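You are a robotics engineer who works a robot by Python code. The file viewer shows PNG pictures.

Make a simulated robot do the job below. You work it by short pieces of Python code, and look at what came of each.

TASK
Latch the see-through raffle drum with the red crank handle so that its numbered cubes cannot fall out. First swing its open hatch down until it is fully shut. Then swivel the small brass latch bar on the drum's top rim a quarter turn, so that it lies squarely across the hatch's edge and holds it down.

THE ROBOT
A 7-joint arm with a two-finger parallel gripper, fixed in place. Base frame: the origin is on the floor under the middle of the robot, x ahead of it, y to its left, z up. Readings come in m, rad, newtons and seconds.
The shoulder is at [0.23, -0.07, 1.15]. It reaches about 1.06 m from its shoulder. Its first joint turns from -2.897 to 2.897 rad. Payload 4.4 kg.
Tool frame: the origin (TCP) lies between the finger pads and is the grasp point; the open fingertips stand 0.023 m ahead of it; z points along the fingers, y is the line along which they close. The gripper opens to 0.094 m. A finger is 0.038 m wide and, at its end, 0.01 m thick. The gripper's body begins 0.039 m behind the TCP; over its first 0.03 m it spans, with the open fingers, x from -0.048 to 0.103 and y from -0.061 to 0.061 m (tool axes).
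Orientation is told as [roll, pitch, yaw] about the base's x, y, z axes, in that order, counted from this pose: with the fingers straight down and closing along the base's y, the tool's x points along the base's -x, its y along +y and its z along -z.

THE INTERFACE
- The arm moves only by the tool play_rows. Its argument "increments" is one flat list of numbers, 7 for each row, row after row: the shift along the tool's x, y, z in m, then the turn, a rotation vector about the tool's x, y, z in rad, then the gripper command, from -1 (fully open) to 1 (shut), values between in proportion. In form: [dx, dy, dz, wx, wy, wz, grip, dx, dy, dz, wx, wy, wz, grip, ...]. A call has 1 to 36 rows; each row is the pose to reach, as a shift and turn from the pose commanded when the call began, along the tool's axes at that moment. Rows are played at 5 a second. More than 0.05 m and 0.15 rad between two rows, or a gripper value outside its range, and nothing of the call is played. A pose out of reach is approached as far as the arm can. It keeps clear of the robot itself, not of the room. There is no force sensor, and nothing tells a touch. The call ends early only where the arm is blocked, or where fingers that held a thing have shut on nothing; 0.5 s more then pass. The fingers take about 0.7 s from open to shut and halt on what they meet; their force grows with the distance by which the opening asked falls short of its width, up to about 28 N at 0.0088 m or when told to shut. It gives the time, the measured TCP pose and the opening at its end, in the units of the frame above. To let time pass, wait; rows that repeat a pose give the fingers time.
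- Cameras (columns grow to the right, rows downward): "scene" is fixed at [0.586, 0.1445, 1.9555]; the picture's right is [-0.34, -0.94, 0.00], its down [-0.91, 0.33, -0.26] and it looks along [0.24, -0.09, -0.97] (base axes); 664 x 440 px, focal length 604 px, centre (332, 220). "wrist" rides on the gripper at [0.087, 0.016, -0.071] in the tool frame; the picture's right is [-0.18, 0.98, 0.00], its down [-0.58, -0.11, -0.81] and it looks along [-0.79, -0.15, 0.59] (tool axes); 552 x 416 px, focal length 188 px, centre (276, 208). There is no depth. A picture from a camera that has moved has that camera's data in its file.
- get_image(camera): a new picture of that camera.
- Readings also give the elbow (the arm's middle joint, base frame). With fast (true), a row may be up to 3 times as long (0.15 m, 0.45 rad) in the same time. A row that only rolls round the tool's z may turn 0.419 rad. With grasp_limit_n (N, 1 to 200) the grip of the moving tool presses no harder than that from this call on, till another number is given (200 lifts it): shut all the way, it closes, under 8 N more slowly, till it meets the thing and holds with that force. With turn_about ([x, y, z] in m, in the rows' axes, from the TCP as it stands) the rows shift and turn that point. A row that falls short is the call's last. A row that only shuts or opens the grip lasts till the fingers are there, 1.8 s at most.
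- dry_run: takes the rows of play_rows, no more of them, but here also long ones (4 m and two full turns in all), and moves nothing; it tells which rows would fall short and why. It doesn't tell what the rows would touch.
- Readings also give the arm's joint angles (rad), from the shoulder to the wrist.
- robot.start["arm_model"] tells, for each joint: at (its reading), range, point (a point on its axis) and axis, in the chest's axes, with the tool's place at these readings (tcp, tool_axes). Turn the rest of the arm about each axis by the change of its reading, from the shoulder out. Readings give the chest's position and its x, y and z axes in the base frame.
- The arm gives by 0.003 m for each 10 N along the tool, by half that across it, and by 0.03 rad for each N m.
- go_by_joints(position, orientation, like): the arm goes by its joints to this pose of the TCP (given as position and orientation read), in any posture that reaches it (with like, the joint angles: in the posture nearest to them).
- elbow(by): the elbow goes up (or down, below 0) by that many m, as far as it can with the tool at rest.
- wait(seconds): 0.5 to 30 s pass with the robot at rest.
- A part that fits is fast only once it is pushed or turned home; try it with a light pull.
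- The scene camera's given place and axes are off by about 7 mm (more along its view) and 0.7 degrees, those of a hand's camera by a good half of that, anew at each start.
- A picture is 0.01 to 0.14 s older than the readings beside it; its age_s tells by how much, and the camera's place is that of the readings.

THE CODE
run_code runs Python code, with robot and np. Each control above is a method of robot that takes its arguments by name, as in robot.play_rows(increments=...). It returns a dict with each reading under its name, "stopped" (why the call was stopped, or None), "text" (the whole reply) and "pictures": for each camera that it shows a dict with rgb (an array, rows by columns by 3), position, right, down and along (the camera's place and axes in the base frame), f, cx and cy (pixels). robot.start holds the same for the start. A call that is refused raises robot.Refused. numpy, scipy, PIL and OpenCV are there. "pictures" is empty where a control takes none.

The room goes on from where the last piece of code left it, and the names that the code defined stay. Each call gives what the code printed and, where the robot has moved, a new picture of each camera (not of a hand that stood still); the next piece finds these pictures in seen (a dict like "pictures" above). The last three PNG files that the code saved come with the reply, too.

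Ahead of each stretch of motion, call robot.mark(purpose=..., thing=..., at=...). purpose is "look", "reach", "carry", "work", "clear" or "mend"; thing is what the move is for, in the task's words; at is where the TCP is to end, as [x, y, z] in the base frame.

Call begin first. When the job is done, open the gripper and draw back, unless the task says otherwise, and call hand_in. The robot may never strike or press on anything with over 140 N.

Request:
begin()

```text
The code runs in /workdir/runs/start0.
time: 0.0
position: [0.5094, 0.2731, 1.3162]
orientation: [-0.001, 0.003, 0.0]
finger_gap: 0.0942
joint angles: [-0.885, 0.003, 0.003, 1.967, 0.0, 1.171, 0.888]
elbow: [0.2586, -0.0361, 1.6162]
chest position: [0.2314, 0.0006, 1.1492]
chest axes: [[1.0, 0.0, -0.001], [0.0, 1.0, -0.0001], [0.001, 0.0001, 1.0]]
at 0 s; pictures: scene, wrist
```

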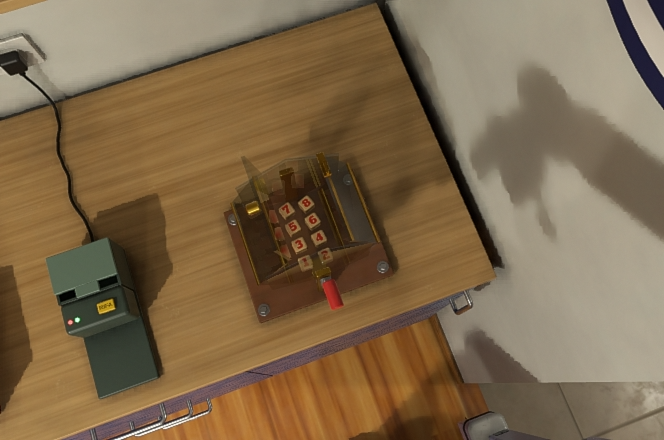

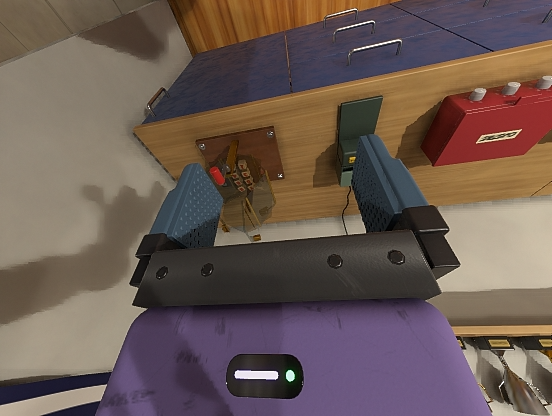

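```python
from PIL import Image
import cv2
print(robot.start.keys())
print(robot.start['arm_model'])
P=robot.start['pictures']
for k,p in P.items():
    print(k,{a:b for a,b in p.items() if a!='rgb'})
def crop(p,box,s,name):
    im=Image.fromarray(np.asarray(p['rgb']).astype(np.uint8)).crop(box)
    im=im.resize((im.width*s,im.height*s),Image.BICUBIC); im.save(name)
crop(P['scene'],(210,130,410,330),5,'a.png')
crop(P['wrist'],(180,110,310,250),7,'b.png')
```

```text
dict_keys(['stopped', 'text', 'time', 'position', 'orientation', 'finger_gap', 'joint angles', 'elbow', 'chest position', 'chest axes', 'pictures', 'arm_model'])
{'at': [-0.88488, 0.00419, 0.00401, 1.96664, 0.0, 1.17077, 0.8889], 'range': [[-2.86234, 2.86234], [-1.46608, 2.05949], [-2.56563, 2.56563], [0.03491, 2.56563], [-2.86234, 2.86234], [-2.00713, 2.00713], [-3.00197, 3.00197]], 'point': [[-0.001, -0.0701, -0.1595], [-0.0012, -0.0702, 0.0005], [-0.0009, -0.0697, 0.1404], [0.026, -0.0362, 0.4668], [0.1131, 0.0711, 0.4539], [0.2765, 0.2722, 0.3445], [0.2766, 0.2722, 0.2745]], 'axis': [[0.001, 0.0001, -1.0], [-0.7738, 0.6334, -0.0007], [0.0017, 0.0031, 1.0], [-0.7763, 0.6303, -0.0007], [0.581, 0.7151, -0.3888], [-0.7763, 0.6303, -0.0007], [0.001, 0.0001, -1.0]], 'slides': [False, False, False, False, False, False, False], 'tcp': [0.2767, 0.2722, 0.1675], 'tool_axes': [[-1.0, 0.0, -0.001], [0.0, 1.0, 0.0001], [0.001, 0.0001, -1.0]]}
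scene {'position': array([0.586 , 0.1445, 1.9555]), 'right': array([-0.3381, -0.9411,  0.    ]), 'down': array([-0.9096,  0.3268, -0.2564]), 'along': array([ 0.2413, -0.0867, -0.9666]), 'f': 604.4, 'cx': 332.0, 'cy': 220.0, 'age_s': 0.057}
wrist {'position': array([0.4215, 0.2888, 1.3868]), 'right': array([ 1.834e-01,  9.830e-01, -4.000e-04]), 'down': array([ 0.5838, -0.1087,  0.8046]), 'along': array([ 0.7909, -0.1478, -0.5939]), 'f': 187.9, 'cx': 276.0, 'cy': 208.0, 'age_s': 0.05}
at 0 s; pictures: a.png, b.png
```

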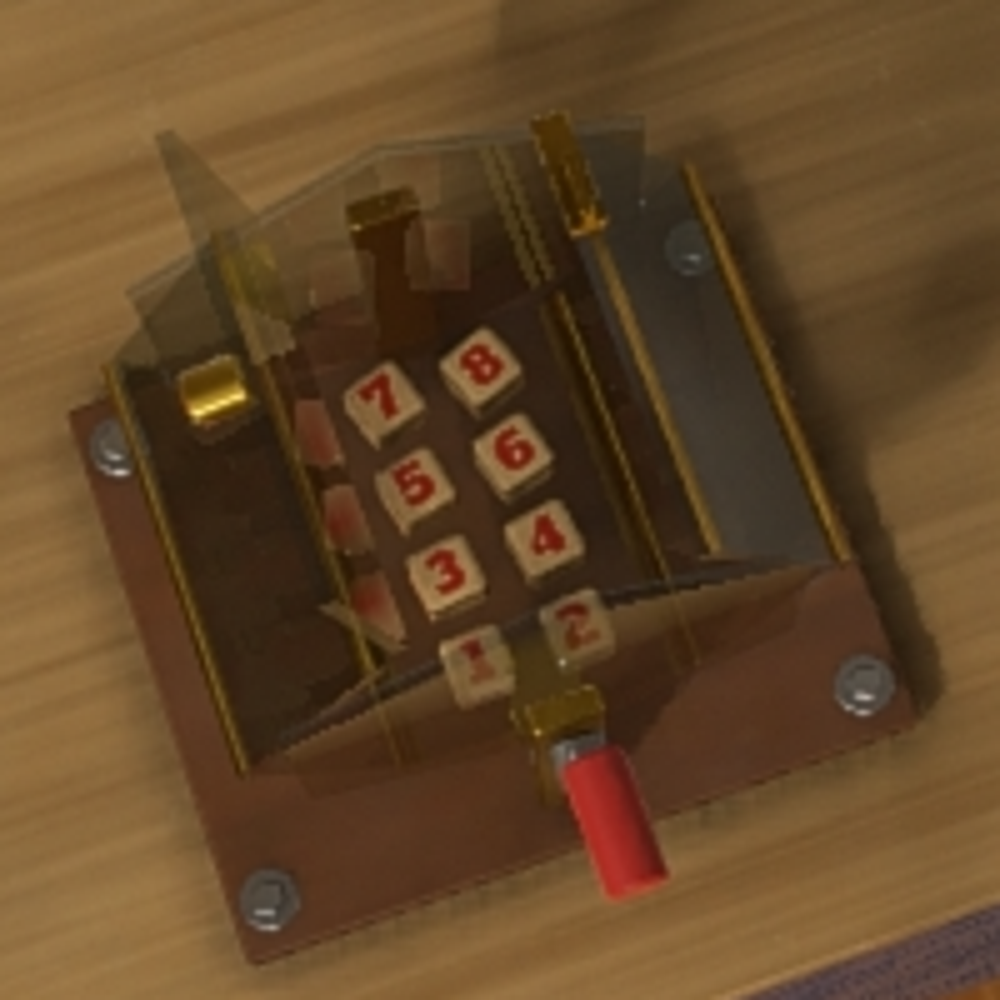

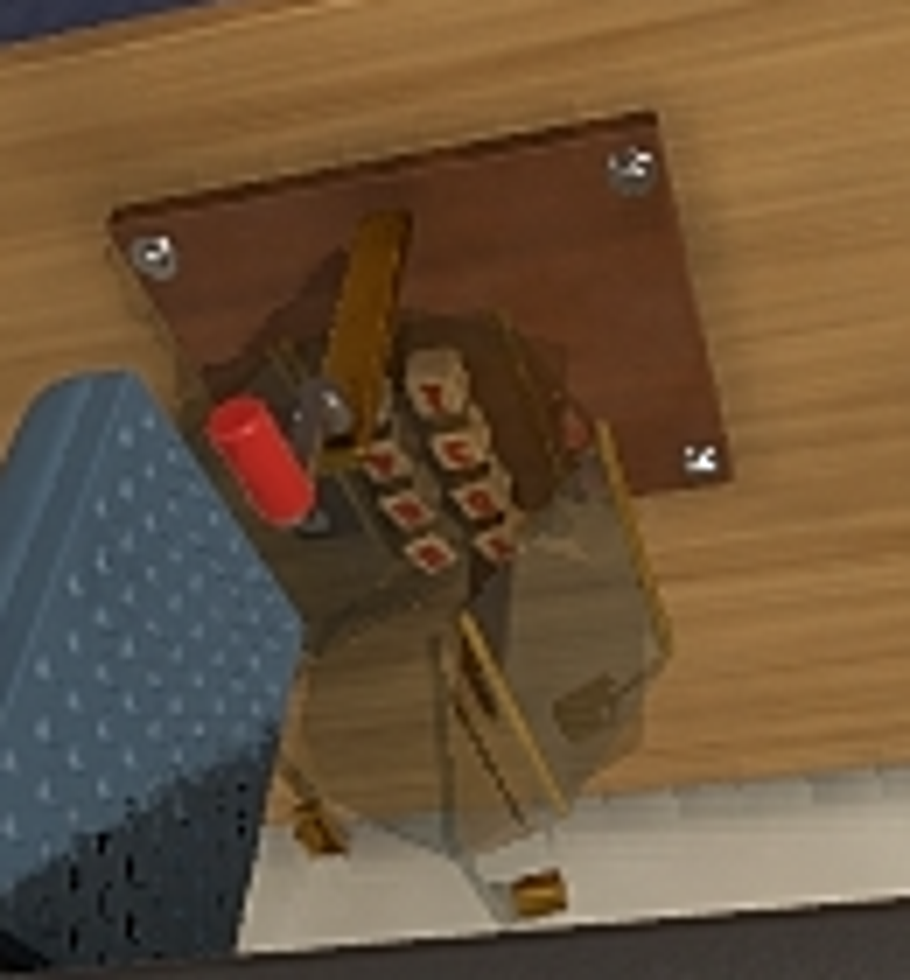

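```python
def ray(p,u,v):
    d=p['along']+p['right']*(u-p['cx'])/p['f']+p['down']*(v-p['cy'])/p['f']
    return np.array(p['position']),d/np.linalg.norm(d)
def tri(*obs):
    A=np.zeros((3,3));b=np.zeros(3);rs=[]
    for p,u,v in obs:
        o,d=ray(p,u,v);M=np.eye(3)-np.outer(d,d);A+=M;b+=M@o;rs.append((o,M))
    x=np.linalg.solve(A,b)
    return x.round(4),[round(float(np.linalg.norm(M@(x-o))),4) for o,M in rs]
def proj(p,x):
    d=np.array(x)-p['position'];z=d@p['along']
    return np.array([p['cx']+p['f']*(d@p['right'])/z,p['cy']+p['f']*(d@p['down'])/z])
def onz(p,u,v,z):
    o,d=ray(p,u,v);return (o+d*(z-o[2])/d[2]).round(4)
S0=P['scene'];W0=P['wrist']
s=lambda x,y:(S0,210+x/5,130+y/5)
w=lambda x,y:(W0,180+x/7,110+y/7)
for n,a,b in [('bolt near left',(268,900),(630,168)),('bolt near right',(863,686),(153,256)),('bolt far left',(114,448),(702,458)),
 ('corner nl',(250,965),(657,122)),('corner nr',(918,718),(110,222)),('corner fl',(68,412),(733,482)),
 ('knob',(214,390),(538,893)),('latch far',(550,118),(325,850)),('latch near',(588,228),(305,810)),('red end',(637,885),(235,418)),
 ('cube1',(478,660),(435,395)),('cube7',(382,398),(497,548)),('cube8',(480,365),(430,555)),
 ('hatch far top',(165,130),(505,918)),('hatch near top',(322,607),(440,635)),('hinge near',(372,672),(465,615)),('hinge far',(220,235),(565,810)),('left near',(245,770),(600,425)),('left far',(110,368),(668,650))]:
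    print(n,tri(s(*a),w(*b)))
```

```text
bolt near left (array([0.7402, 0.2148, 0.8674]), [0.0043, 0.0043])
bolt near right (array([ 0.7407, -0.0109,  0.8709]), [0.0021, 0.0021])
bolt far left (array([0.9211, 0.2166, 0.861 ]), [0.0046, 0.0046])
corner nl (array([0.7211, 0.2292, 0.8668]), [0.003, 0.003])
corner nr (array([ 0.7244, -0.0259,  0.8636]), [0.0012, 0.0012])
corner fl (array([0.9405, 0.2297, 0.8622]), [0.0035, 0.0035])
knob (array([0.8342, 0.1659, 1.1648]), [0.0036, 0.0036])
latch far (array([0.9017, 0.0459, 1.0978]), [0.0043, 0.0043])
latch near (array([0.8661, 0.049 , 1.0978]), [0.0018, 0.0018])
red end (array([0.6796, 0.1004, 1.0684]), [0.0021, 0.0021])
cube1 (array([0.7826, 0.1188, 0.9453]), [0.0026, 0.0026])
cube7 (array([0.8801, 0.1189, 0.9477]), [0.0037, 0.0037])
cube8 (array([0.8805, 0.0835, 0.946 ]), [0.0031, 0.0031])
hatch far top (array([0.9144, 0.1428, 1.1381]), [0.0185, 0.0185])
hatch near top (array([0.7784, 0.15  , 1.0911]), [0.0139, 0.0139])
hinge near (array([0.7615, 0.1528, 1.0912]), [0.0019, 0.0019])
hinge far (array([0.9056, 0.1527, 1.086 ]), [0.0025, 0.0025])
left near (array([0.7627, 0.2002, 1.0023]), [0.0037, 0.0037])
left far (array([0.9035, 0.2005, 1.0049]), [0.0037, 0.0037])
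at 0 s; pictures: none, as the robot has not moved
```

```python
ims=[robot.get_image(camera='scene')['pictures']['scene'] for i in range(6)]
Sa=dict(S0);Sa['rgb']=np.mean([i['rgb'].astype(float) for i in ims],0)
def crop(p,box,s,name,g=1.0):
    a=np.asarray(p['rgb']).astype(float)
    a=(255*(a/255)**g).clip(0,255).astype(np.uint8)
    im=Image.fromarray(a).crop(box)
    im=im.resize((im.width*s,im.height*s),Image.LANCZOS); im.save(name)
crop(Sa,(300,140,360,200),16,'a.png',0.7)
crop(Sa,(225,145,315,280),8,'b.png',0.6)
crop(W0,(205,190,280,250),13,'c.png',0.7)
```

```text
at 0 s; pictures: a.png, b.png, c.png
```

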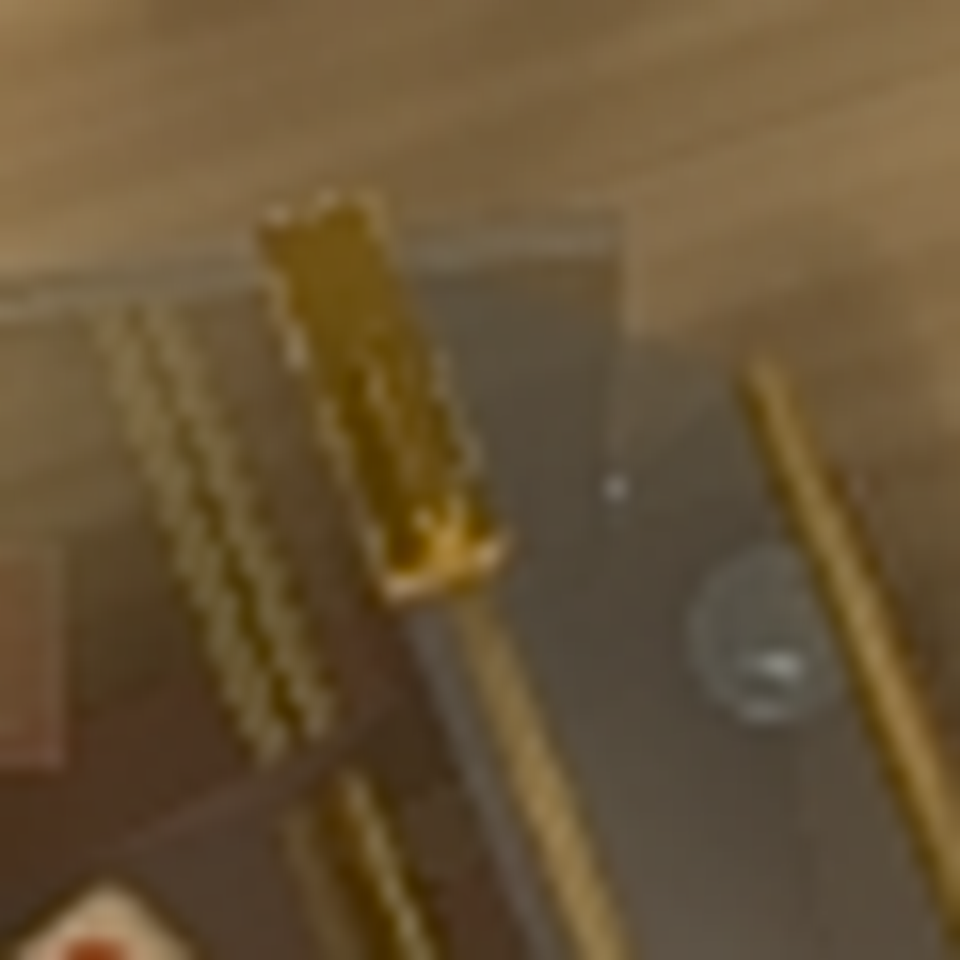

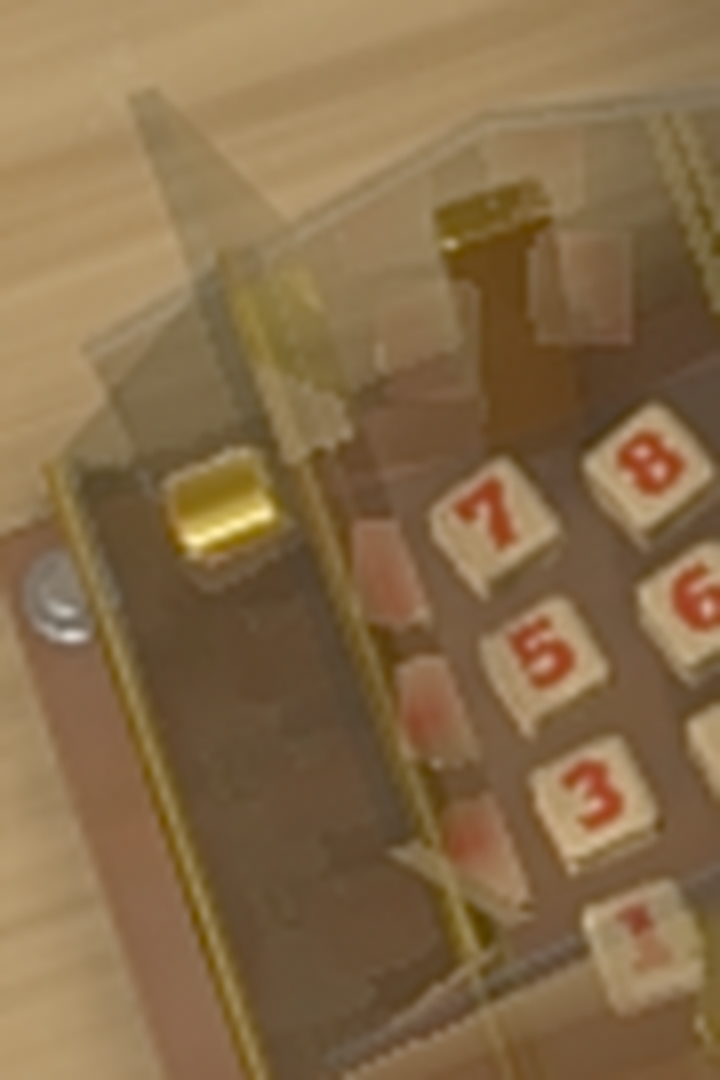

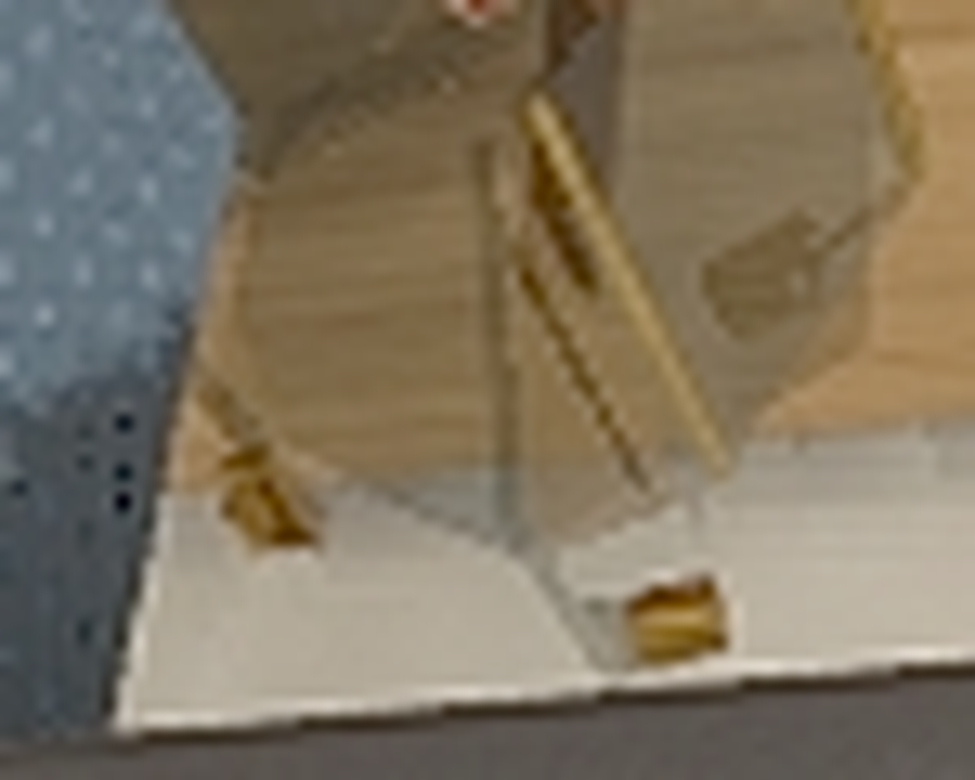

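```python
def onax(p,u,v,i,c):
    o,d=ray(p,u,v);return (o+d*(c-o[i])/d[i]).round(4)
for n,a in [('hinge near',(372,672)),('hinge far',(220,235)),('rim near',(712,550)),('rim by latch',(600,243))]:
    print(n,[onax(*s(*a),2,z) for z in (1.085,1.09)])
for n,a in [('l near',(245,770)),('l far',(110,368)),('r near',(845,558)),('r far',(688,165))]:
    print(n,[onax(*s(*a),2,z) for z in (1.0,1.005)])
for a in [(128,295),(378,148),(642,118),(640,200),(165,130)]:
    print(a,[onax(*s(*a),0,x) for x in (0.90,0.905,0.91)])
for a in [(322,607),(405,645),(500,622),(835,565),(255,760)]:
    print(a,[onax(*s(*a),0,x) for x in (0.76,0.765,0.77)])
s2=lambda x,y:(S0,300+x/16,140+y/16)
for a in [(255,220),(375,190),(390,600),(505,555),(440,530),(370,350)]:
    print(a,onax(*s2(*a),2,1.10))
w2=lambda x,y:(W0,205+x/13,190+y/13)
for a in [(485,145),(510,545),(535,95)]:
    print(a,[onax(*w2(*a),0,x) for x in (0.76,0.765,0.77)])
for a in [(595,665),(700,510),(725,470),(340,485),(520,555)]:
    print(a,[onax(*w2(*a),0,x) for x in (0.90,0.905)])
```

```text
hinge near [array([0.7637, 0.1546, 1.085 ]), array([0.7626, 0.1545, 1.09  ])]
hinge far [array([0.9069, 0.1551, 1.085 ]), array([0.9051, 0.155 , 1.09  ])]
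rim near [array([0.7644, 0.0484, 1.085 ]), array([0.7633, 0.0489, 1.09  ])]
rim by latch [array([0.8655, 0.0473, 1.085 ]), array([0.8639, 0.0479, 1.09  ])]
l near [array([0.7647, 0.2037, 1.    ]), array([0.7637, 0.2034, 1.005 ])]
l far [array([0.9065, 0.2044, 1.    ]), array([0.9049, 0.2041, 1.005 ])]
r near [array([ 7.647e-01, -6.000e-04,  1.000e+00]), array([7.638e-01, 1.000e-04, 1.005e+00])]
r far [array([9.088e-01, 7.000e-04, 1.000e+00]), array([0.9071, 0.0015, 1.005 ])]
(128, 295) [array([0.9   , 0.1873, 1.0798]), array([0.905 , 0.188 , 1.0659]), array([0.91  , 0.1887, 1.0519])]
(378, 148) [array([0.9   , 0.1032, 1.1305]), array([0.905 , 0.1025, 1.1174]), array([0.91  , 0.1019, 1.1043])]
(642, 118) [array([0.9   , 0.0212, 1.0828]), array([0.905 , 0.0193, 1.0689]), array([0.91  , 0.0173, 1.055 ])]
(640, 200) [array([0.9   , 0.0211, 1.0077]), array([0.905 , 0.0191, 0.9926]), array([0.91  , 0.0172, 0.9775])]
(165, 130) [array([0.9   , 0.1585, 1.1941]), array([0.905 , 0.1587, 1.1819]), array([0.91  , 0.1589, 1.1698])]
(322, 607) [array([0.76  , 0.1599, 1.2019]), array([0.765 , 0.1603, 1.1803]), array([0.77  , 0.1607, 1.1586])]
(405, 645) [array([0.76  , 0.143 , 1.1232]), array([0.765 , 0.143 , 1.0993]), array([0.77  , 0.1429, 1.0754])]
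(500, 622) [array([0.76  , 0.1153, 1.1096]), array([0.765 , 0.1145, 1.0853]), array([0.77  , 0.1136, 1.061 ])]
(835, 565) [array([0.76  , 0.0061, 1.0196]), array([0.765 , 0.0022, 0.9927]), array([ 0.77  , -0.0018,  0.9658])]
(255, 760) [array([0.76  , 0.1977, 1.0351]), array([0.765 , 0.1992, 1.0087]), array([0.77  , 0.2007, 0.9822])]
(255, 220) [0.905  0.0556 1.1   ]
(375, 190) [0.9041 0.044  1.1   ]
(390, 600) [0.8652 0.0563 1.1   ]
(505, 555) [0.8657 0.0447 1.1   ]
(440, 530) [0.8701 0.0496 1.1   ]
(370, 350) [0.8891 0.0498 1.1   ]
(485, 145) [array([0.76  , 0.1417, 1.1005]), array([0.765 , 0.1396, 1.0963]), array([0.77  , 0.1374, 1.092 ])]
(510, 545) [array([0.76  , 0.1558, 1.1874]), array([0.765 , 0.1538, 1.1845]), array([0.77  , 0.1518, 1.1815])]
(535, 95) [array([0.76  , 0.1505, 1.0896]), array([0.765 , 0.1484, 1.0852]), array([0.77  , 0.1464, 1.0808])]
(595, 665) [array([0.9   , 0.1242, 1.1381]), array([0.905 , 0.1225, 1.1355])]
(700, 510) [array([0.9   , 0.1465, 1.1003]), array([0.905 , 0.145 , 1.0973])]
(725, 470) [array([0.9   , 0.152 , 1.0901]), array([0.905 , 0.1506, 1.087 ])]
(340, 485) [array([0.9   , 0.0555, 1.0838]), array([0.905 , 0.053 , 1.0806])]
(520, 555) [array([0.9   , 0.1035, 1.1079]), array([0.905 , 0.1016, 1.105 ])]
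at 0 s; pictures: none, as the robot has not moved
```

```python
from scipy.spatial.transform import Rotation as Rot, Slerp
R0=np.diag([-1.,1,-1])
def Rof(rpy): return Rot.from_euler('xyz',rpy).as_matrix()@R0
def Rt(tilt,yaw=90): return Rot.from_euler('x',-tilt,degrees=True).as_matrix()@Rot.from_euler('z',yaw,degrees=True).as_matrix()@R0
cmd=[np.array(robot.start['position']),Rof(robot.start['orientation'])]
def gv(gap): return float(np.clip(1-2*gap/0.094,-1,1))
def rows(path):
    out=[]
    for p,R,g in path:
        out+=list(cmd[1].T@(np.array(p)-cmd[0]))+list(Rot.from_matrix(cmd[1].T@R).as_rotvec())+[g]
    return [float(x) for x in out]
def intool(p,pos,R):
    q=dict(p);q['position']=R.T@(p['position']-pos)
    for k in('right','down','along'):q[k]=R.T@p[k]
    return q
WT=intool(W0,*cmd);print({k:v for k,v in WT.items() if k!='rgb'})
crop(W0,(125,150,245,290),7,'a.png',0.7)
crop(W0,(340,120,470,280),6,'b.png',0.7)
K=np.array([0.834,0.168,1.165])
for t in (50,60,75):
    R=Rt(t)
    r=robot.dry_run(increments=rows([(K-0.08*R[:,2],R,0),(K-0.01*R[:,2],R,0),([0.834,0.11,1.18],Rt(t/2),0),([0.834,0.068,1.125],Rt(0),0),([0.88,0.05,1.16],Rt(0,0),0),([0.88,0.05,1.12],Rt(0,0),0),([0.87,0.06,1.12],Rt(0,90),0)]))
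    print(t,r['text'])
```

```text
{'position': array([ 0.0881114 ,  0.01562966, -0.07035165]), 'right': array([-0.18340037,  0.98299936, -0.0011332 ]), 'down': array([-0.58138358, -0.10950629, -0.80623867]), 'along': array([-0.79267814, -0.1472084 ,  0.59167214]), 'f': 187.9, 'cx': 276.0, 'cy': 208.0, 'age_s': 0.05}
50 every row is in reach
60 every row is in reach
75 every row is in reach
at 0 s; pictures: scene, wrist, a.png, b.png
```

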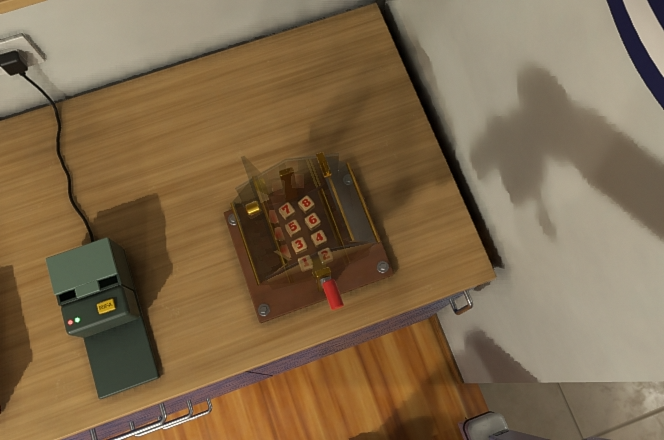

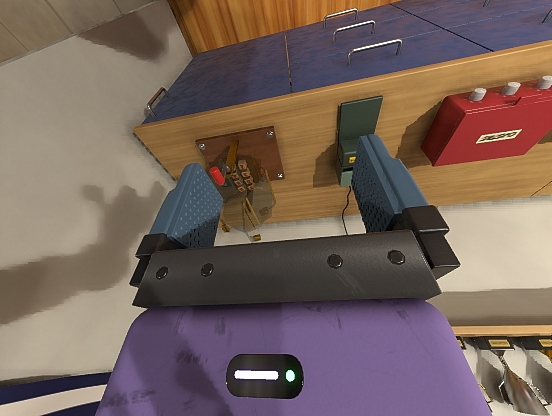

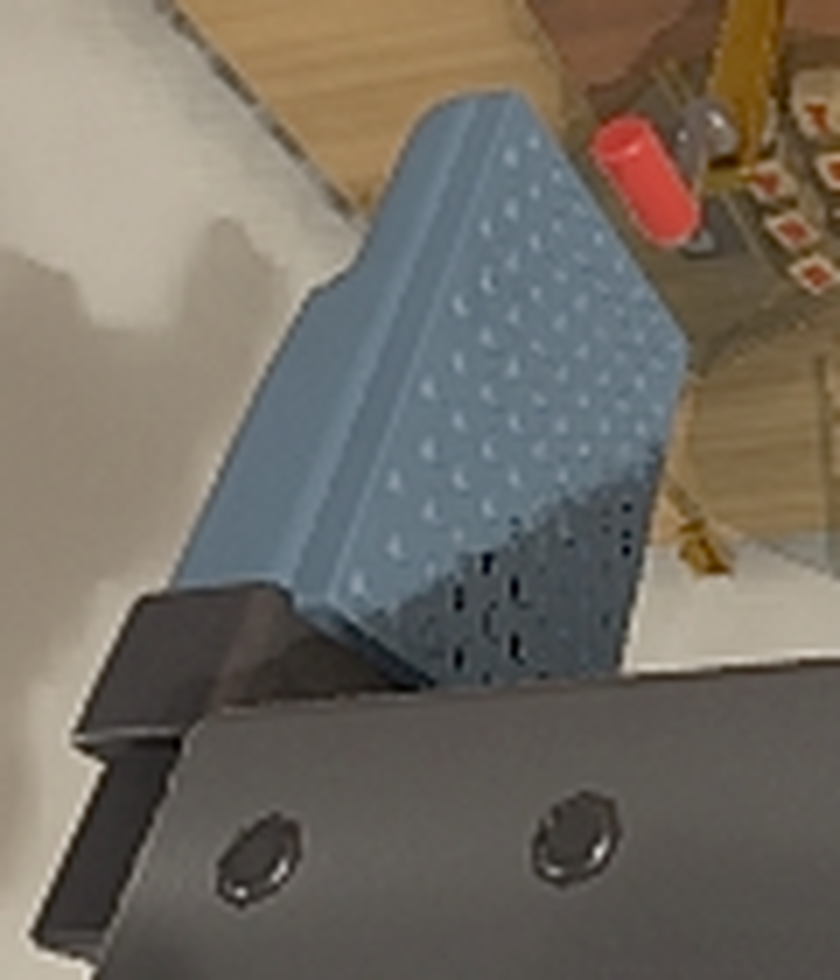

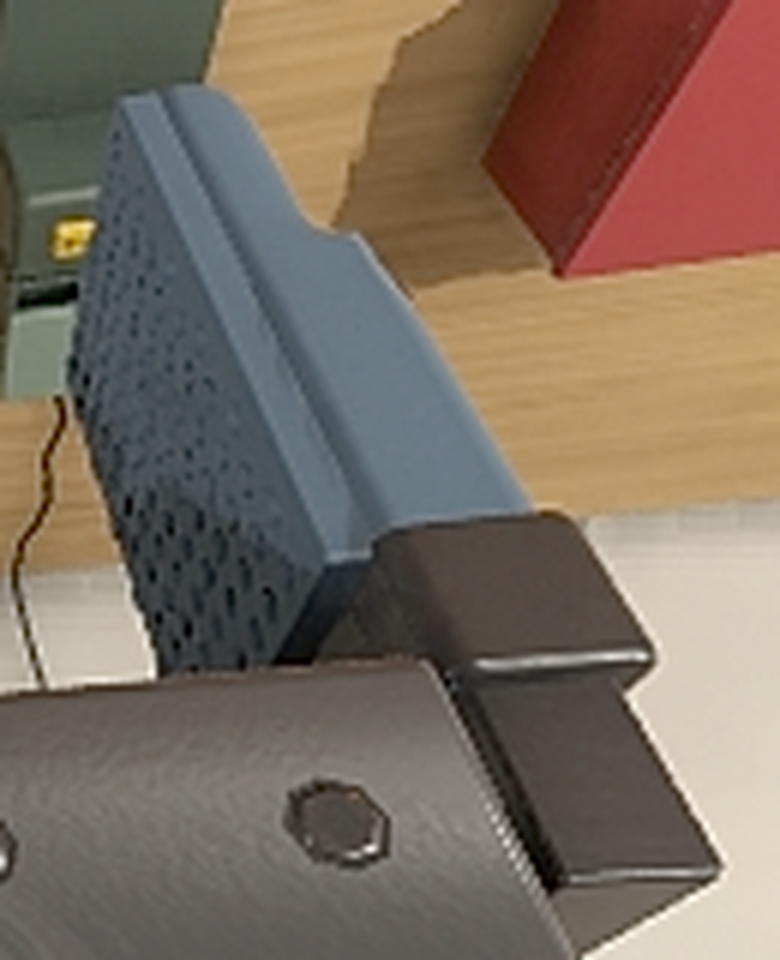

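```python
Lp=[(125+x/7,150+y/7) for x,y in [(520,93),(690,345),(330,602)]]
Rp=[(340+x/6,120+y/6) for x,y in [(120,98),(67,378),(328,560)]]
for a,b in zip(Lp,Rp):
    print(onax(WT,*a,1,-0.047),onax(WT,*b,1,0.047))
for t0,t1 in ((100,0),(90,-10),(80,-20)):
    R=Rt(t0)
    r=robot.dry_run(increments=rows([(K-0.08*R[:,2],R,0),(K-0.02*R[:,2],R,0),([0.834,0.11,1.18],Rt((t0+t1)/2),0),([0.834,0.068,1.125],Rt(t1),0)]))
    print(t0,r['text'])
```

```text
[ 0.0187 -0.047   0.0236] [0.0268 0.047  0.0141]
[-0.0194 -0.047   0.0243] [-0.0068  0.047   0.0137]
[ 0.0192 -0.047  -0.0285] [ 0.0264  0.047  -0.0325]
100 every row is in reach
90 every row is in reach
80 every row is in reach
at 0 s; pictures: scene, wrist
```

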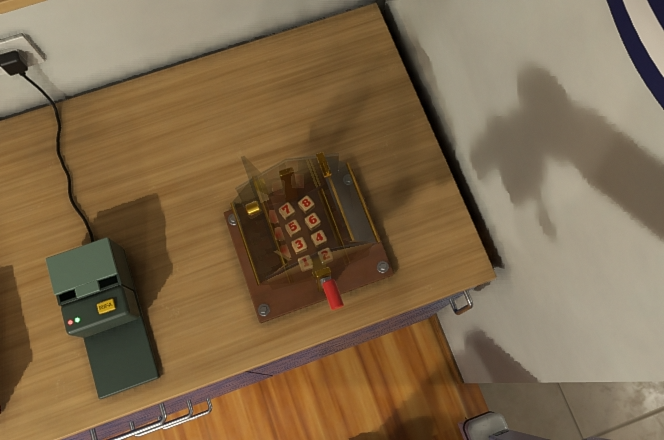

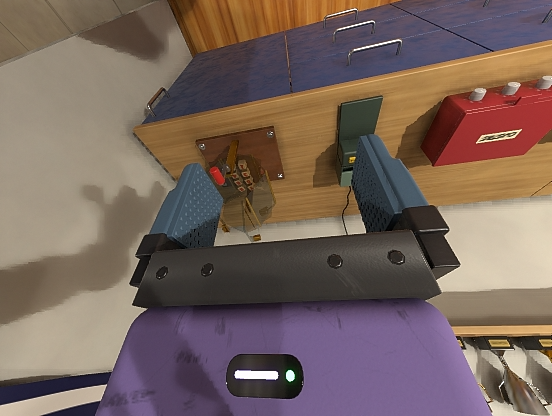

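```python
from scipy.optimize import least_squares
def adj(p,x):
    q=dict(p);q['position']=p['position']+x[:3];Q=Rot.from_rotvec(x[3:6]).as_matrix()
    for k in('right','down','along'):q[k]=Q@p[k]
    return q
g=cv2.cvtColor(W0['rgb'].astype(np.uint8),cv2.COLOR_RGB2GRAY)
crop(W0,(120,215,470,320),4,'a.png',0.6)
# nominal camera in tool frame
WN=dict(W0);WN=intool(W0,np.array(robot.start['position']),R0)
print({k:v for k,v in WN.items() if k!='rgb'})
r=robot.get_image(camera='wrist');print(r['text'],{k:v for k,v in r['pictures']['wrist'].items() if k!='rgb'})
def res(x):
    c=adj(WN,x);o=[]
    for sg,pts in((-1,Lp),(1,Rp)):
        for X,uv in zip([(0.019,sg*0.047,0.023),(-0.019,sg*0.047,0.023),(0.019,sg*0.047,x[6])],pts):
            o+=list((proj(c,X)-uv)/0.7)
    for sg,uv in((-1,(125+259/7,150+859/7)),(1,(340+338/6,120+822/6))):
        o+=list((proj(c,(x[7],sg*x[8],x[9]))-uv)/0.7)
    return np.r_[o,x[:3]/0.003,x[3:6]/0.005]
f=least_squares(res,[0,0,0,0,0,0,-0.028,0.035,0.035,-0.05]);print(f.x.round(4),f.fun.round(1))
```

```text
{'position': array([ 0.0879,  0.0157, -0.0706]), 'right': array([-1.834e-01,  9.830e-01,  4.000e-04]), 'down': array([-0.5838, -0.1087, -0.8046]), 'along': array([-0.7909, -0.1478,  0.5939]), 'f': 187.9, 'cx': 276.0, 'cy': 208.0, 'age_s': 0.05}
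taken {'position': array([0.4215, 0.2888, 1.3868]), 'right': array([ 1.834e-01,  9.830e-01, -4.000e-04]), 'down': array([ 0.5838, -0.1087,  0.8046]), 'along': array([ 0.7909, -0.1478, -0.5939]), 'f': 187.9, 'cx': 276.0, 'cy': 208.0, 'age_s': 0.05}
[-0.0027 -0.0021  0.0025 -0.0013 -0.0032  0.0045 -0.0277  0.0273  0.0381
 -0.0474] [-0.3 -1.7  0.9  1.1  0.2 -0.3 -0.6 -0.4 -0.8  1.6  0.3  0.2  0.   0.1
 -0.  -0.1 -0.9 -0.7  0.8 -0.3 -0.6  0.9]
at 0 s; pictures: a.png
```

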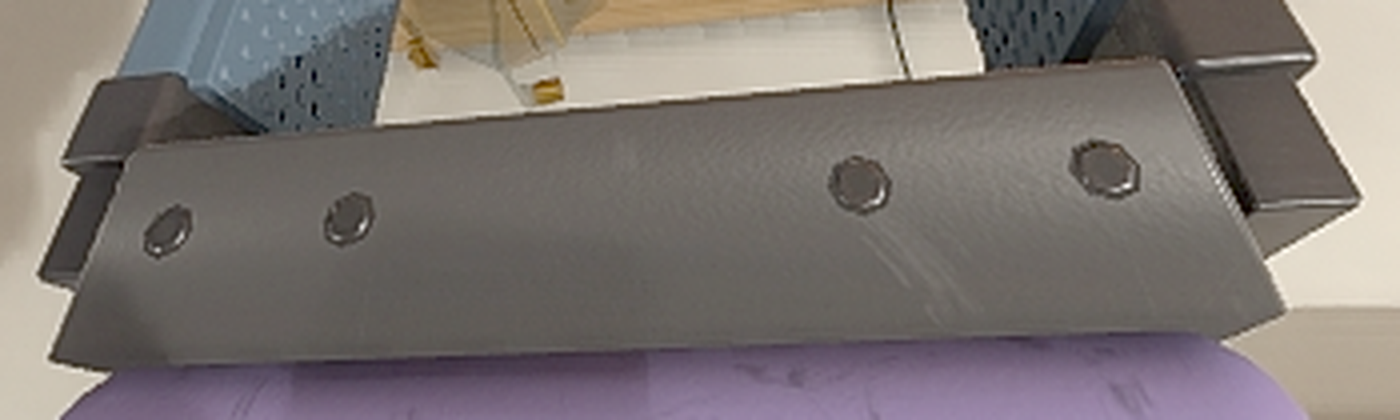

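```python
camx=f.x[:6].copy()
crop(Sa,(30,220,180,410),5,'a.png',0.7)
crop(W0,(320,85,400,200),8,'b.png',0.7)
print(tri((S0,106,306),(W0,353,159)))
print(tri((S0,159,377),(W0,341,103)),tri((S0,99,398),(W0,382,96)))
for uv in[(48,257),(108,239),(57,304),(120,285)]:
    print([onz(S0,*uv,z) for z in (0.95,1.0,1.05)])
```

```text
(array([0.8301, 0.4572, 0.928 ]), [0.0063, 0.0063])
(array([0.6947, 0.4251, 0.8489]), [0.0058, 0.0058]) (array([0.6978, 0.5347, 0.8435]), [0.0068, 0.0068])
[array([0.9386, 0.5289, 0.95  ]), array([0.9211, 0.5098, 1.    ]), array([0.9036, 0.4907, 1.05  ])]
[array([0.9347, 0.4255, 0.95  ]), array([0.9174, 0.4115, 1.    ]), array([0.9   , 0.3975, 1.05  ])]
[array([0.8556, 0.5327, 0.95  ]), array([0.8422, 0.5134, 1.    ]), array([0.8288, 0.4941, 1.05  ])]
[array([0.8511, 0.4262, 0.95  ]), array([0.8379, 0.4122, 1.    ]), array([0.8247, 0.3982, 1.05  ])]
at 0 s; pictures: a.png, b.png
```

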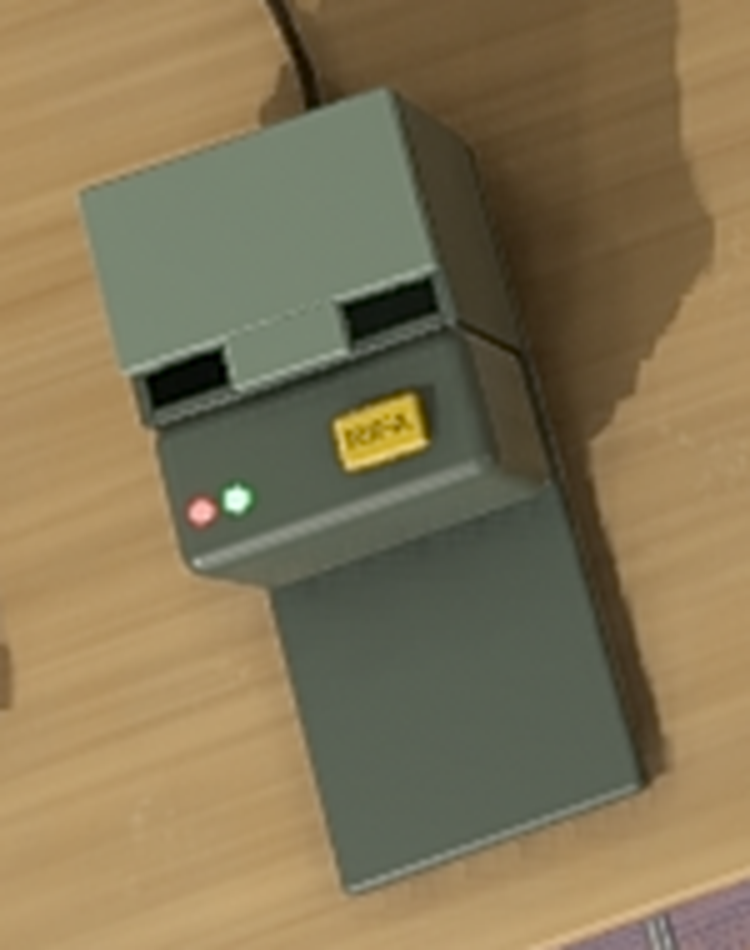

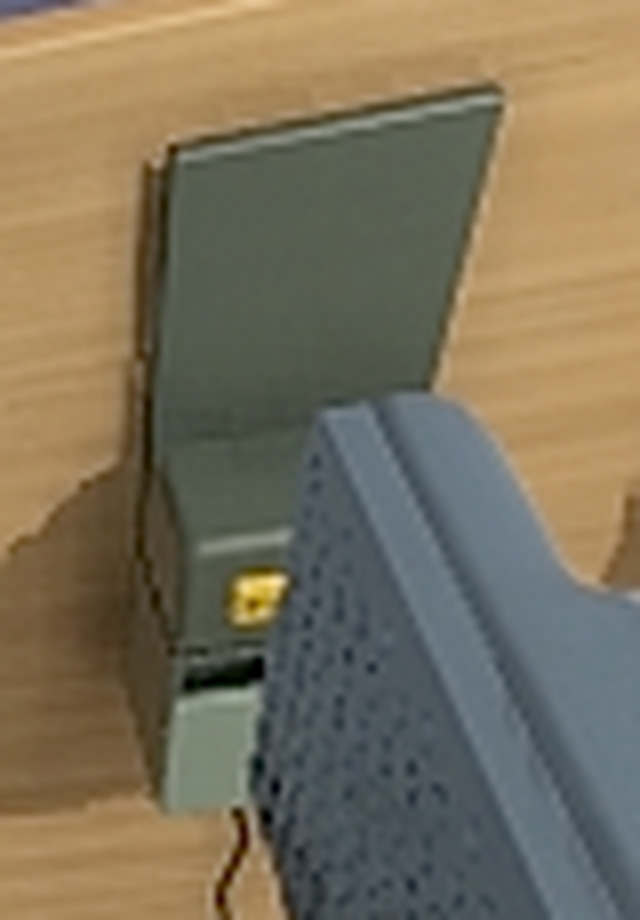

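```python
grip=[-1.0]
def ease(n,a=0.25):
    t=np.linspace(0,1,1001);v=np.minimum(1,np.minimum(t,1-t)/a);v=v*v*(3-2*v)
    c=np.cumsum(v);c=(c-c[0])/(c[-1]-c[0]);return np.interp(np.arange(1,n+1)/n,t,c)
def line(p1,R1,g1,n,p0=None,Ra=None,g0=None):
    p0=cmd[0] if p0 is None else np.array(p0);Ra=cmd[1] if Ra is None else Ra;g0=grip[0] if g0 is None else g0
    sl=Slerp([0,1],Rot.from_matrix([Ra,R1]))
    return [(p0+(np.array(p1)-p0)*u,sl(min(u,1)).as_matrix(),g0+(g1-g0)*u) for u in ease(n)]
log=[]
def play(path,**kw):
    r=robot.play_rows(increments=rows(path),**kw)
    cmd[0]=np.array(path[-1][0],float);cmd[1]=path[-1][1];grip[0]=path[-1][2]
    print(r['text']);print('stopped',r['stopped'],'cmd',cmd[0].round(4),'dR',Rot.from_matrix(Rof(r['orientation'])@cmd[1].T).as_rotvec().round(4))
    log.append(r);return r
cmd[1]=R0.copy()
path=line([0.834,0.235,1.165],Rt(90),gv(0.05),21)
d=robot.dry_run(increments=rows(path));print(d['text'])
if 'every row' in d['text']:
    robot.mark(purpose='reach',thing="the raffle drum's hatch (its knob)",at=[0.834,0.235,1.165])
    r=play(path)
```

```text
every row is in reach
time: 5.3
position: [0.8331, 0.2361, 1.1664]
orientation: [0.595, 1.567, 2.168]
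finger_gap: 0.0509
joint angles: [-0.976, 1.054, -0.579, 1.218, -0.806, 1.854, -1.009]
elbow: [0.4862, 0.2695, 1.35]
joints allow a turn about the tool's z of: [5.061, -2.094]
chest position: [0.2313, 0.0, 1.1488]
chest axes: [[1.0, 0.0, -0.0014], [0.0, 1.0, -0.0007], [0.0014, 0.0007, 1.0]]
stopped None cmd [0.834 0.235 1.165] dR [0.0031 0.0021 0.0022]
at 5 s; pictures: scene, wrist
```

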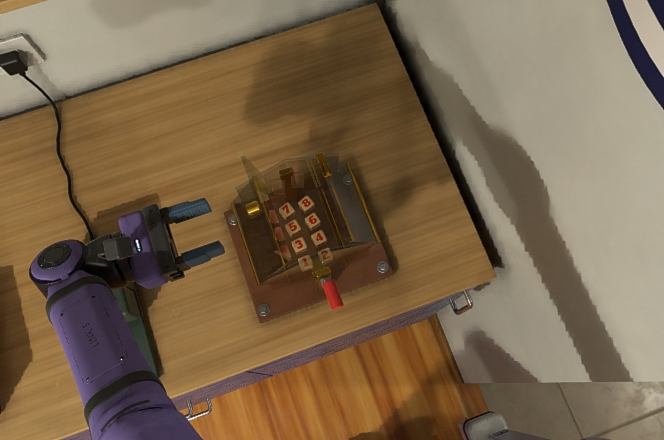

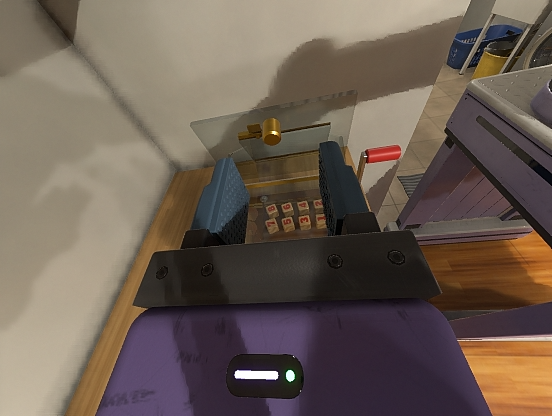

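```python
def avg(cam,n=5):
    ims=[robot.get_image(camera=cam)['pictures'][cam] for i in range(n)]
    q=dict(ims[-1]);q['rgb']=np.mean([i['rgb'].astype(float) for i in ims],0);return q
W1=avg('wrist');S1=avg('scene');r1=r
crop(W1,(180,80,410,245),5,'a.png',0.7)
crop(W1,(228,108,298,158),15,'b.png',0.7)
crop(S1,(150,145,300,290),7,'c.png',0.7)
```

```text
at 5 s; pictures: a.png, b.png, c.png
```

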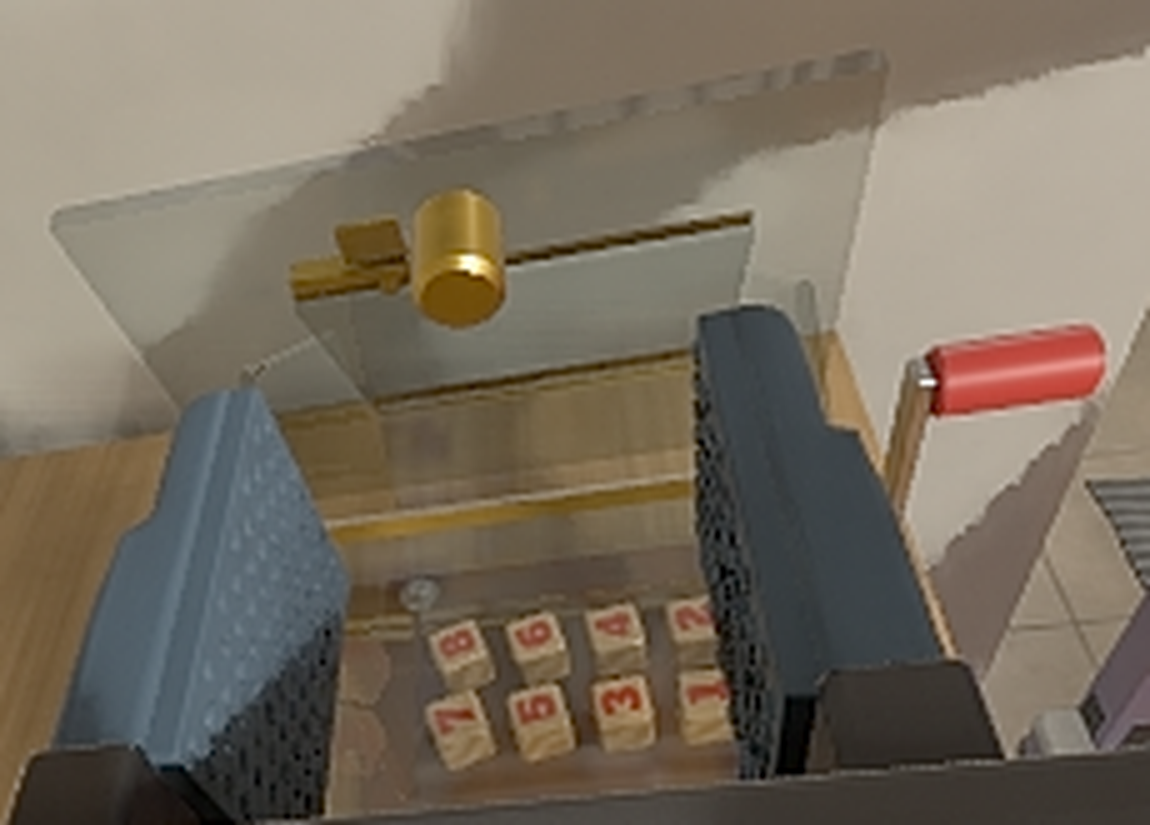

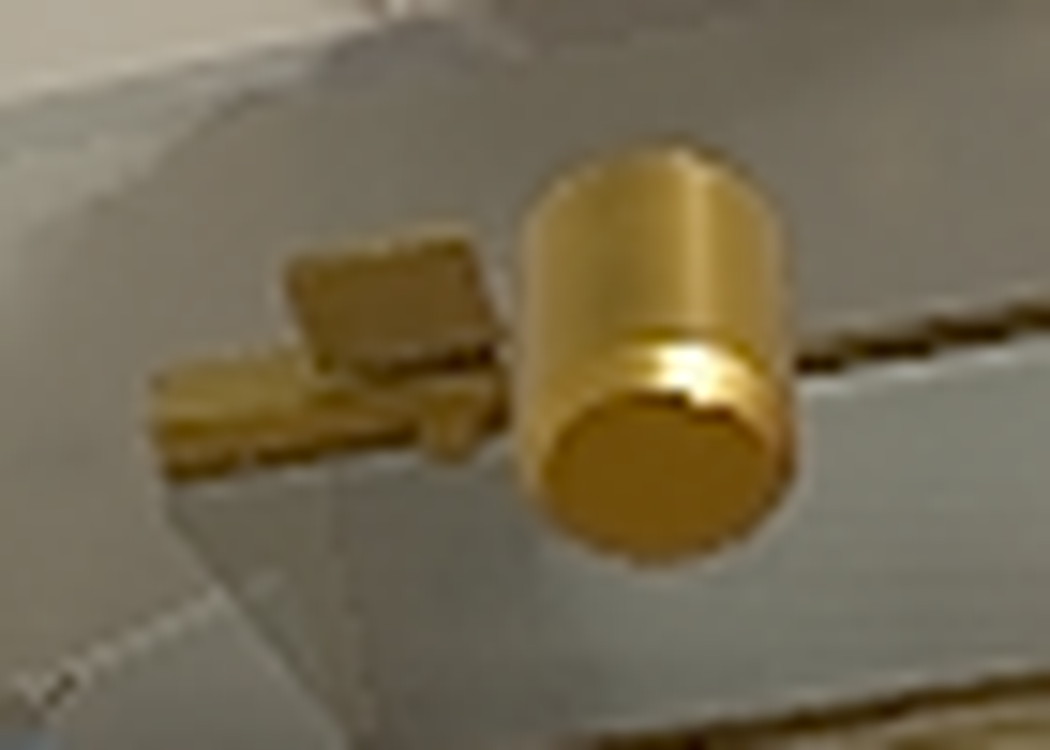

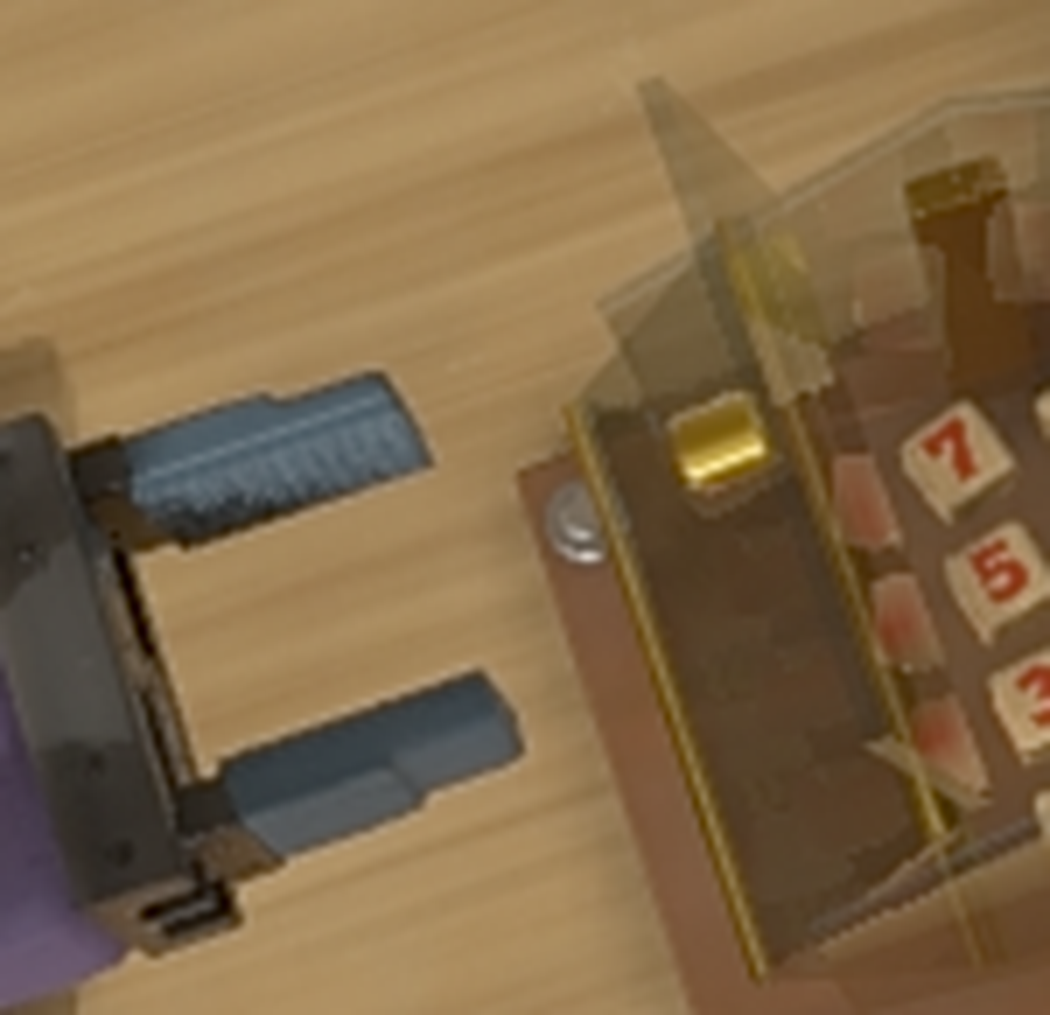

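```python
print({k:np.round(v,4) for k,v in intool(W1,np.array(r1['position']),Rof(r1['orientation'])).items() if k!='rgb'})
def camR(p): 
    M=np.c_[p['right'],p['down'],p['along']];u,_,vt=np.linalg.svd(M);return u@vt
def toolpose(p):
    R=camR(p)@camR(WN).T;return p['position']-R@WN['position'],R
print(toolpose(W1)[0],Rot.from_matrix(toolpose(W1)[1]@cmd[1].T).as_rotvec())
def wadj(p,x):
    t,R=toolpose(p);return adj(p,np.r_[R@x[:3],R@x[3:6]])
cams={'S':S0,'W0':W0,'W1':W1}
s=lambda x,y:('S',210+x/5,130+y/5)
s2=lambda x,y:('S',300+x/16,140+y/16)
s3=lambda x,y:('S',150+x/7,145+y/7)
w=lambda x,y:('W0',180+x/7,110+y/7)
w2=lambda x,y:('W0',205+x/13,190+y/13)
a=lambda x,y:('W1',180+x/5,80+y/5)
b=lambda x,y:('W1',228+x/15,108+y/15)
pts={'bolt nl':[s(268,900),w(630,168)],'bolt nr':[s(863,686),w(153,256)],'bolt fl':[s(114,448),w(702,458)],'bolt fr':[s(688,250),a(419,594)],
'c nl':[s(250,960),w(657,125)],'c nr':[s(918,714),w(110,225)],'c fl':[s(68,412),w(733,482)],
'cube1':[s(478,660),w(435,395),a(706,690)],'cube7':[s(382,398),w(497,548),a(455,716)],'cube8':[s(480,365),w(430,555),a(457,641)],
'cube3':[s(445,570),w(458,452),a(622,697)],'cube5':[s(413,483),w(478,503),a(537,706)],'cube6':[s(512,450),w(408,512),a(535,634)],'cube4':[s(546,535),w(385,463),a(613,626)],
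'red end':[s(637,885),w(235,418),a(1092,360)],
'knob c':[s3(720,441),w2(677,620),b(655,355)],
'knob end':[s3(680,455),w2(722,612),b(657,470)],
'hatch far top':[s3(650,80),a(54,214)],'hatch near top':[s3(878,742),w2(510,545),a(884,58)],
'rim near':[s(712,550),a(752,218)],
'r far':[s(688,165),a(375,405)],
'hinge near':[s(372,672),w(465,615)],'hinge far':[s(220,235),w(565,810)],'l near':[s(245,770),w(600,425)],'l far':[s(110,368),w(668,650)],
'latch far':[s2(315,205),b(152,398)],'tab far top':[s2(365,330),b(283,260)]}
fing=[] # (tool pose, tool point, obs)
for sg,pp in((-1,Lp),(1,Rp)):
    for X,uv in zip([(0.019,sg*0.047,0.023),(-0.019,sg*0.047,0.023),(0.019,sg*0.047,-0.0278)],pp): fing.append(('W0',X,('W0',*uv)))
h=0.0509/2
fing+=[('W1',(0.019,-h,0.023),a(258,388)),('W1',(-0.019,-h,0.023),a(350,578)),('W1',(0.019,-h,-0.0278),a(180,765)),('W1',(0.019,h,0.023),a(697,317)),('W1',(0.019,h,-0.0278),a(785,697)),
('W1',(0.019,-h,0.023),s3(404,405)),('W1',(-0.019,-h,0.023),s3(433,464)),('W1',(0.019,h,0.023),s3(484,669)),('W1',(0.019,h,-0.0278),s3(218,768)),('W1',(-0.019,-h,-0.0278),s3(185,549))]
def BA():
    names=list(pts)
    x0=np.r_[camx,np.zeros(6),np.concatenate([tri(*[(cams[c],u,v) for c,u,v in pts[n]])[0] for n in names])]
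    TP={k:toolpose(c) for k,c in cams.items() if k!='S'}
    def C(x): return {k:(adj(c,x[6:12]) if k=='S' else wadj(c,x[:6])) for k,c in cams.items()}
    def res(x):
        cc=C(x);o=[]
        for i,n in enumerate(names):
            for c,u,v in pts[n]: o+=list((proj(cc[c],x[12+3*i:15+3*i])-(u,v))/0.5)
        for k,X,(c,u,v) in fing:
            o+=list((proj(cc[c],TP[k][0]+TP[k][1]@X)-(u,v))/0.8)
        return np.r_[o,x[:3]/0.003,x[3:6]/0.005,x[6:9]/0.006,x[9:12]/0.008]
    f=least_squares(res,x0,loss='soft_l1');cc=C(f.x)
    print(f.x[:12].round(4),'rms',np.sqrt(np.mean(f.fun**2)))
    X={n:f.x[12+3*i:15+3*i] for i,n in enumerate(names)}
    for n in names: print(n,X[n].round(4),[round(float(np.linalg.norm(proj(cc[c],X[n])-(u,v))),1) for c,u,v in pts[n]])
    return f.x[:12],cc,X
cx,cc,X=BA()
```

```text
{'position': array([ 0.087 ,  0.0172, -0.0721]), 'right': array([-1.845e-01,  9.828e-01,  3.000e-04]), 'down': array([-0.5831, -0.1092, -0.805 ]), 'along': array([-0.7911, -0.1488,  0.5932]), 'f': np.float64(187.9), 'cx': np.float64(276.0), 'cy': np.float64(208.0), 'age_s': np.float64(0.04)}
[0.83167352 0.23767943 1.16550971] [0.00389561 0.00101672 0.00231552]
[-0.0027 -0.0022  0.0025 -0.0009 -0.0033  0.002   0.0049 -0.003  -0.0118
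 -0.0055 -0.001  -0.0038] rms 0.6123875048260314
bolt nl [0.7478 0.2086 0.8578] [0.2, 0.4]
bolt nr [ 0.747  -0.0185  0.8627] [0.0, 0.0]
bolt fl [0.9266 0.21   0.857 ] [0.1, 0.2]
bolt fr [ 0.9248 -0.0167  0.8636] [0.0, 0.0]
c nl [0.7303 0.222  0.8561] [0.2, 0.3]
c nr [ 0.7318 -0.0344  0.8558] [0.2, 0.3]
c fl [0.9452 0.2222 0.8588] [0.1, 0.3]
cube1 [0.7887 0.1117 0.9404] [0.2, 0.4, 0.5]
cube7 [0.8859 0.1126 0.9424] [0.1, 0.3, 0.1]
cube8 [0.8855 0.0769 0.9427] [0.1, 0.2, 0.2]
cube3 [0.8208 0.1122 0.9429] [0.1, 0.3, 0.2]
cube5 [0.8534 0.1124 0.9432] [0.1, 0.1, 0.0]
cube6 [0.8532 0.0768 0.9422] [0.1, 0.1, 0.1]
cube4 [0.8215 0.0761 0.9407] [0.2, 0.3, 0.1]
red end [0.6853 0.0942 1.0622] [0.4, 0.3, 0.3]
knob c [0.8383 0.1604 1.163 ] [0.2, 0.4, 0.1]
knob end [0.8386 0.1688 1.1614] [0.2, 0.0, 0.1]
hatch far top [0.9068 0.1505 1.1781] [0.1, 0.1]
hatch near top [0.7696 0.1505 1.1776] [0.8, 1.8, 0.2]
rim near [0.767  0.0415 1.0876] [0.1, 0.1]
r far [ 0.9097 -0.0067  1.0022] [0.0, 0.0]
hinge near [0.7668 0.1463 1.0866] [0.2, 0.4]
hinge far [0.909  0.1462 1.0837] [0.1, 0.3]
l near [0.7691 0.1941 0.9963] [0.2, 0.3]
l far [0.9079 0.1941 1.0021] [0.0, 0.1]
latch far [0.9072 0.0417 1.0959] [0.1, 0.1]
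tab far top [0.8891 0.043  1.1087] [0.2, 0.2]
at 5 s; pictures: none, as the robot has not moved
```

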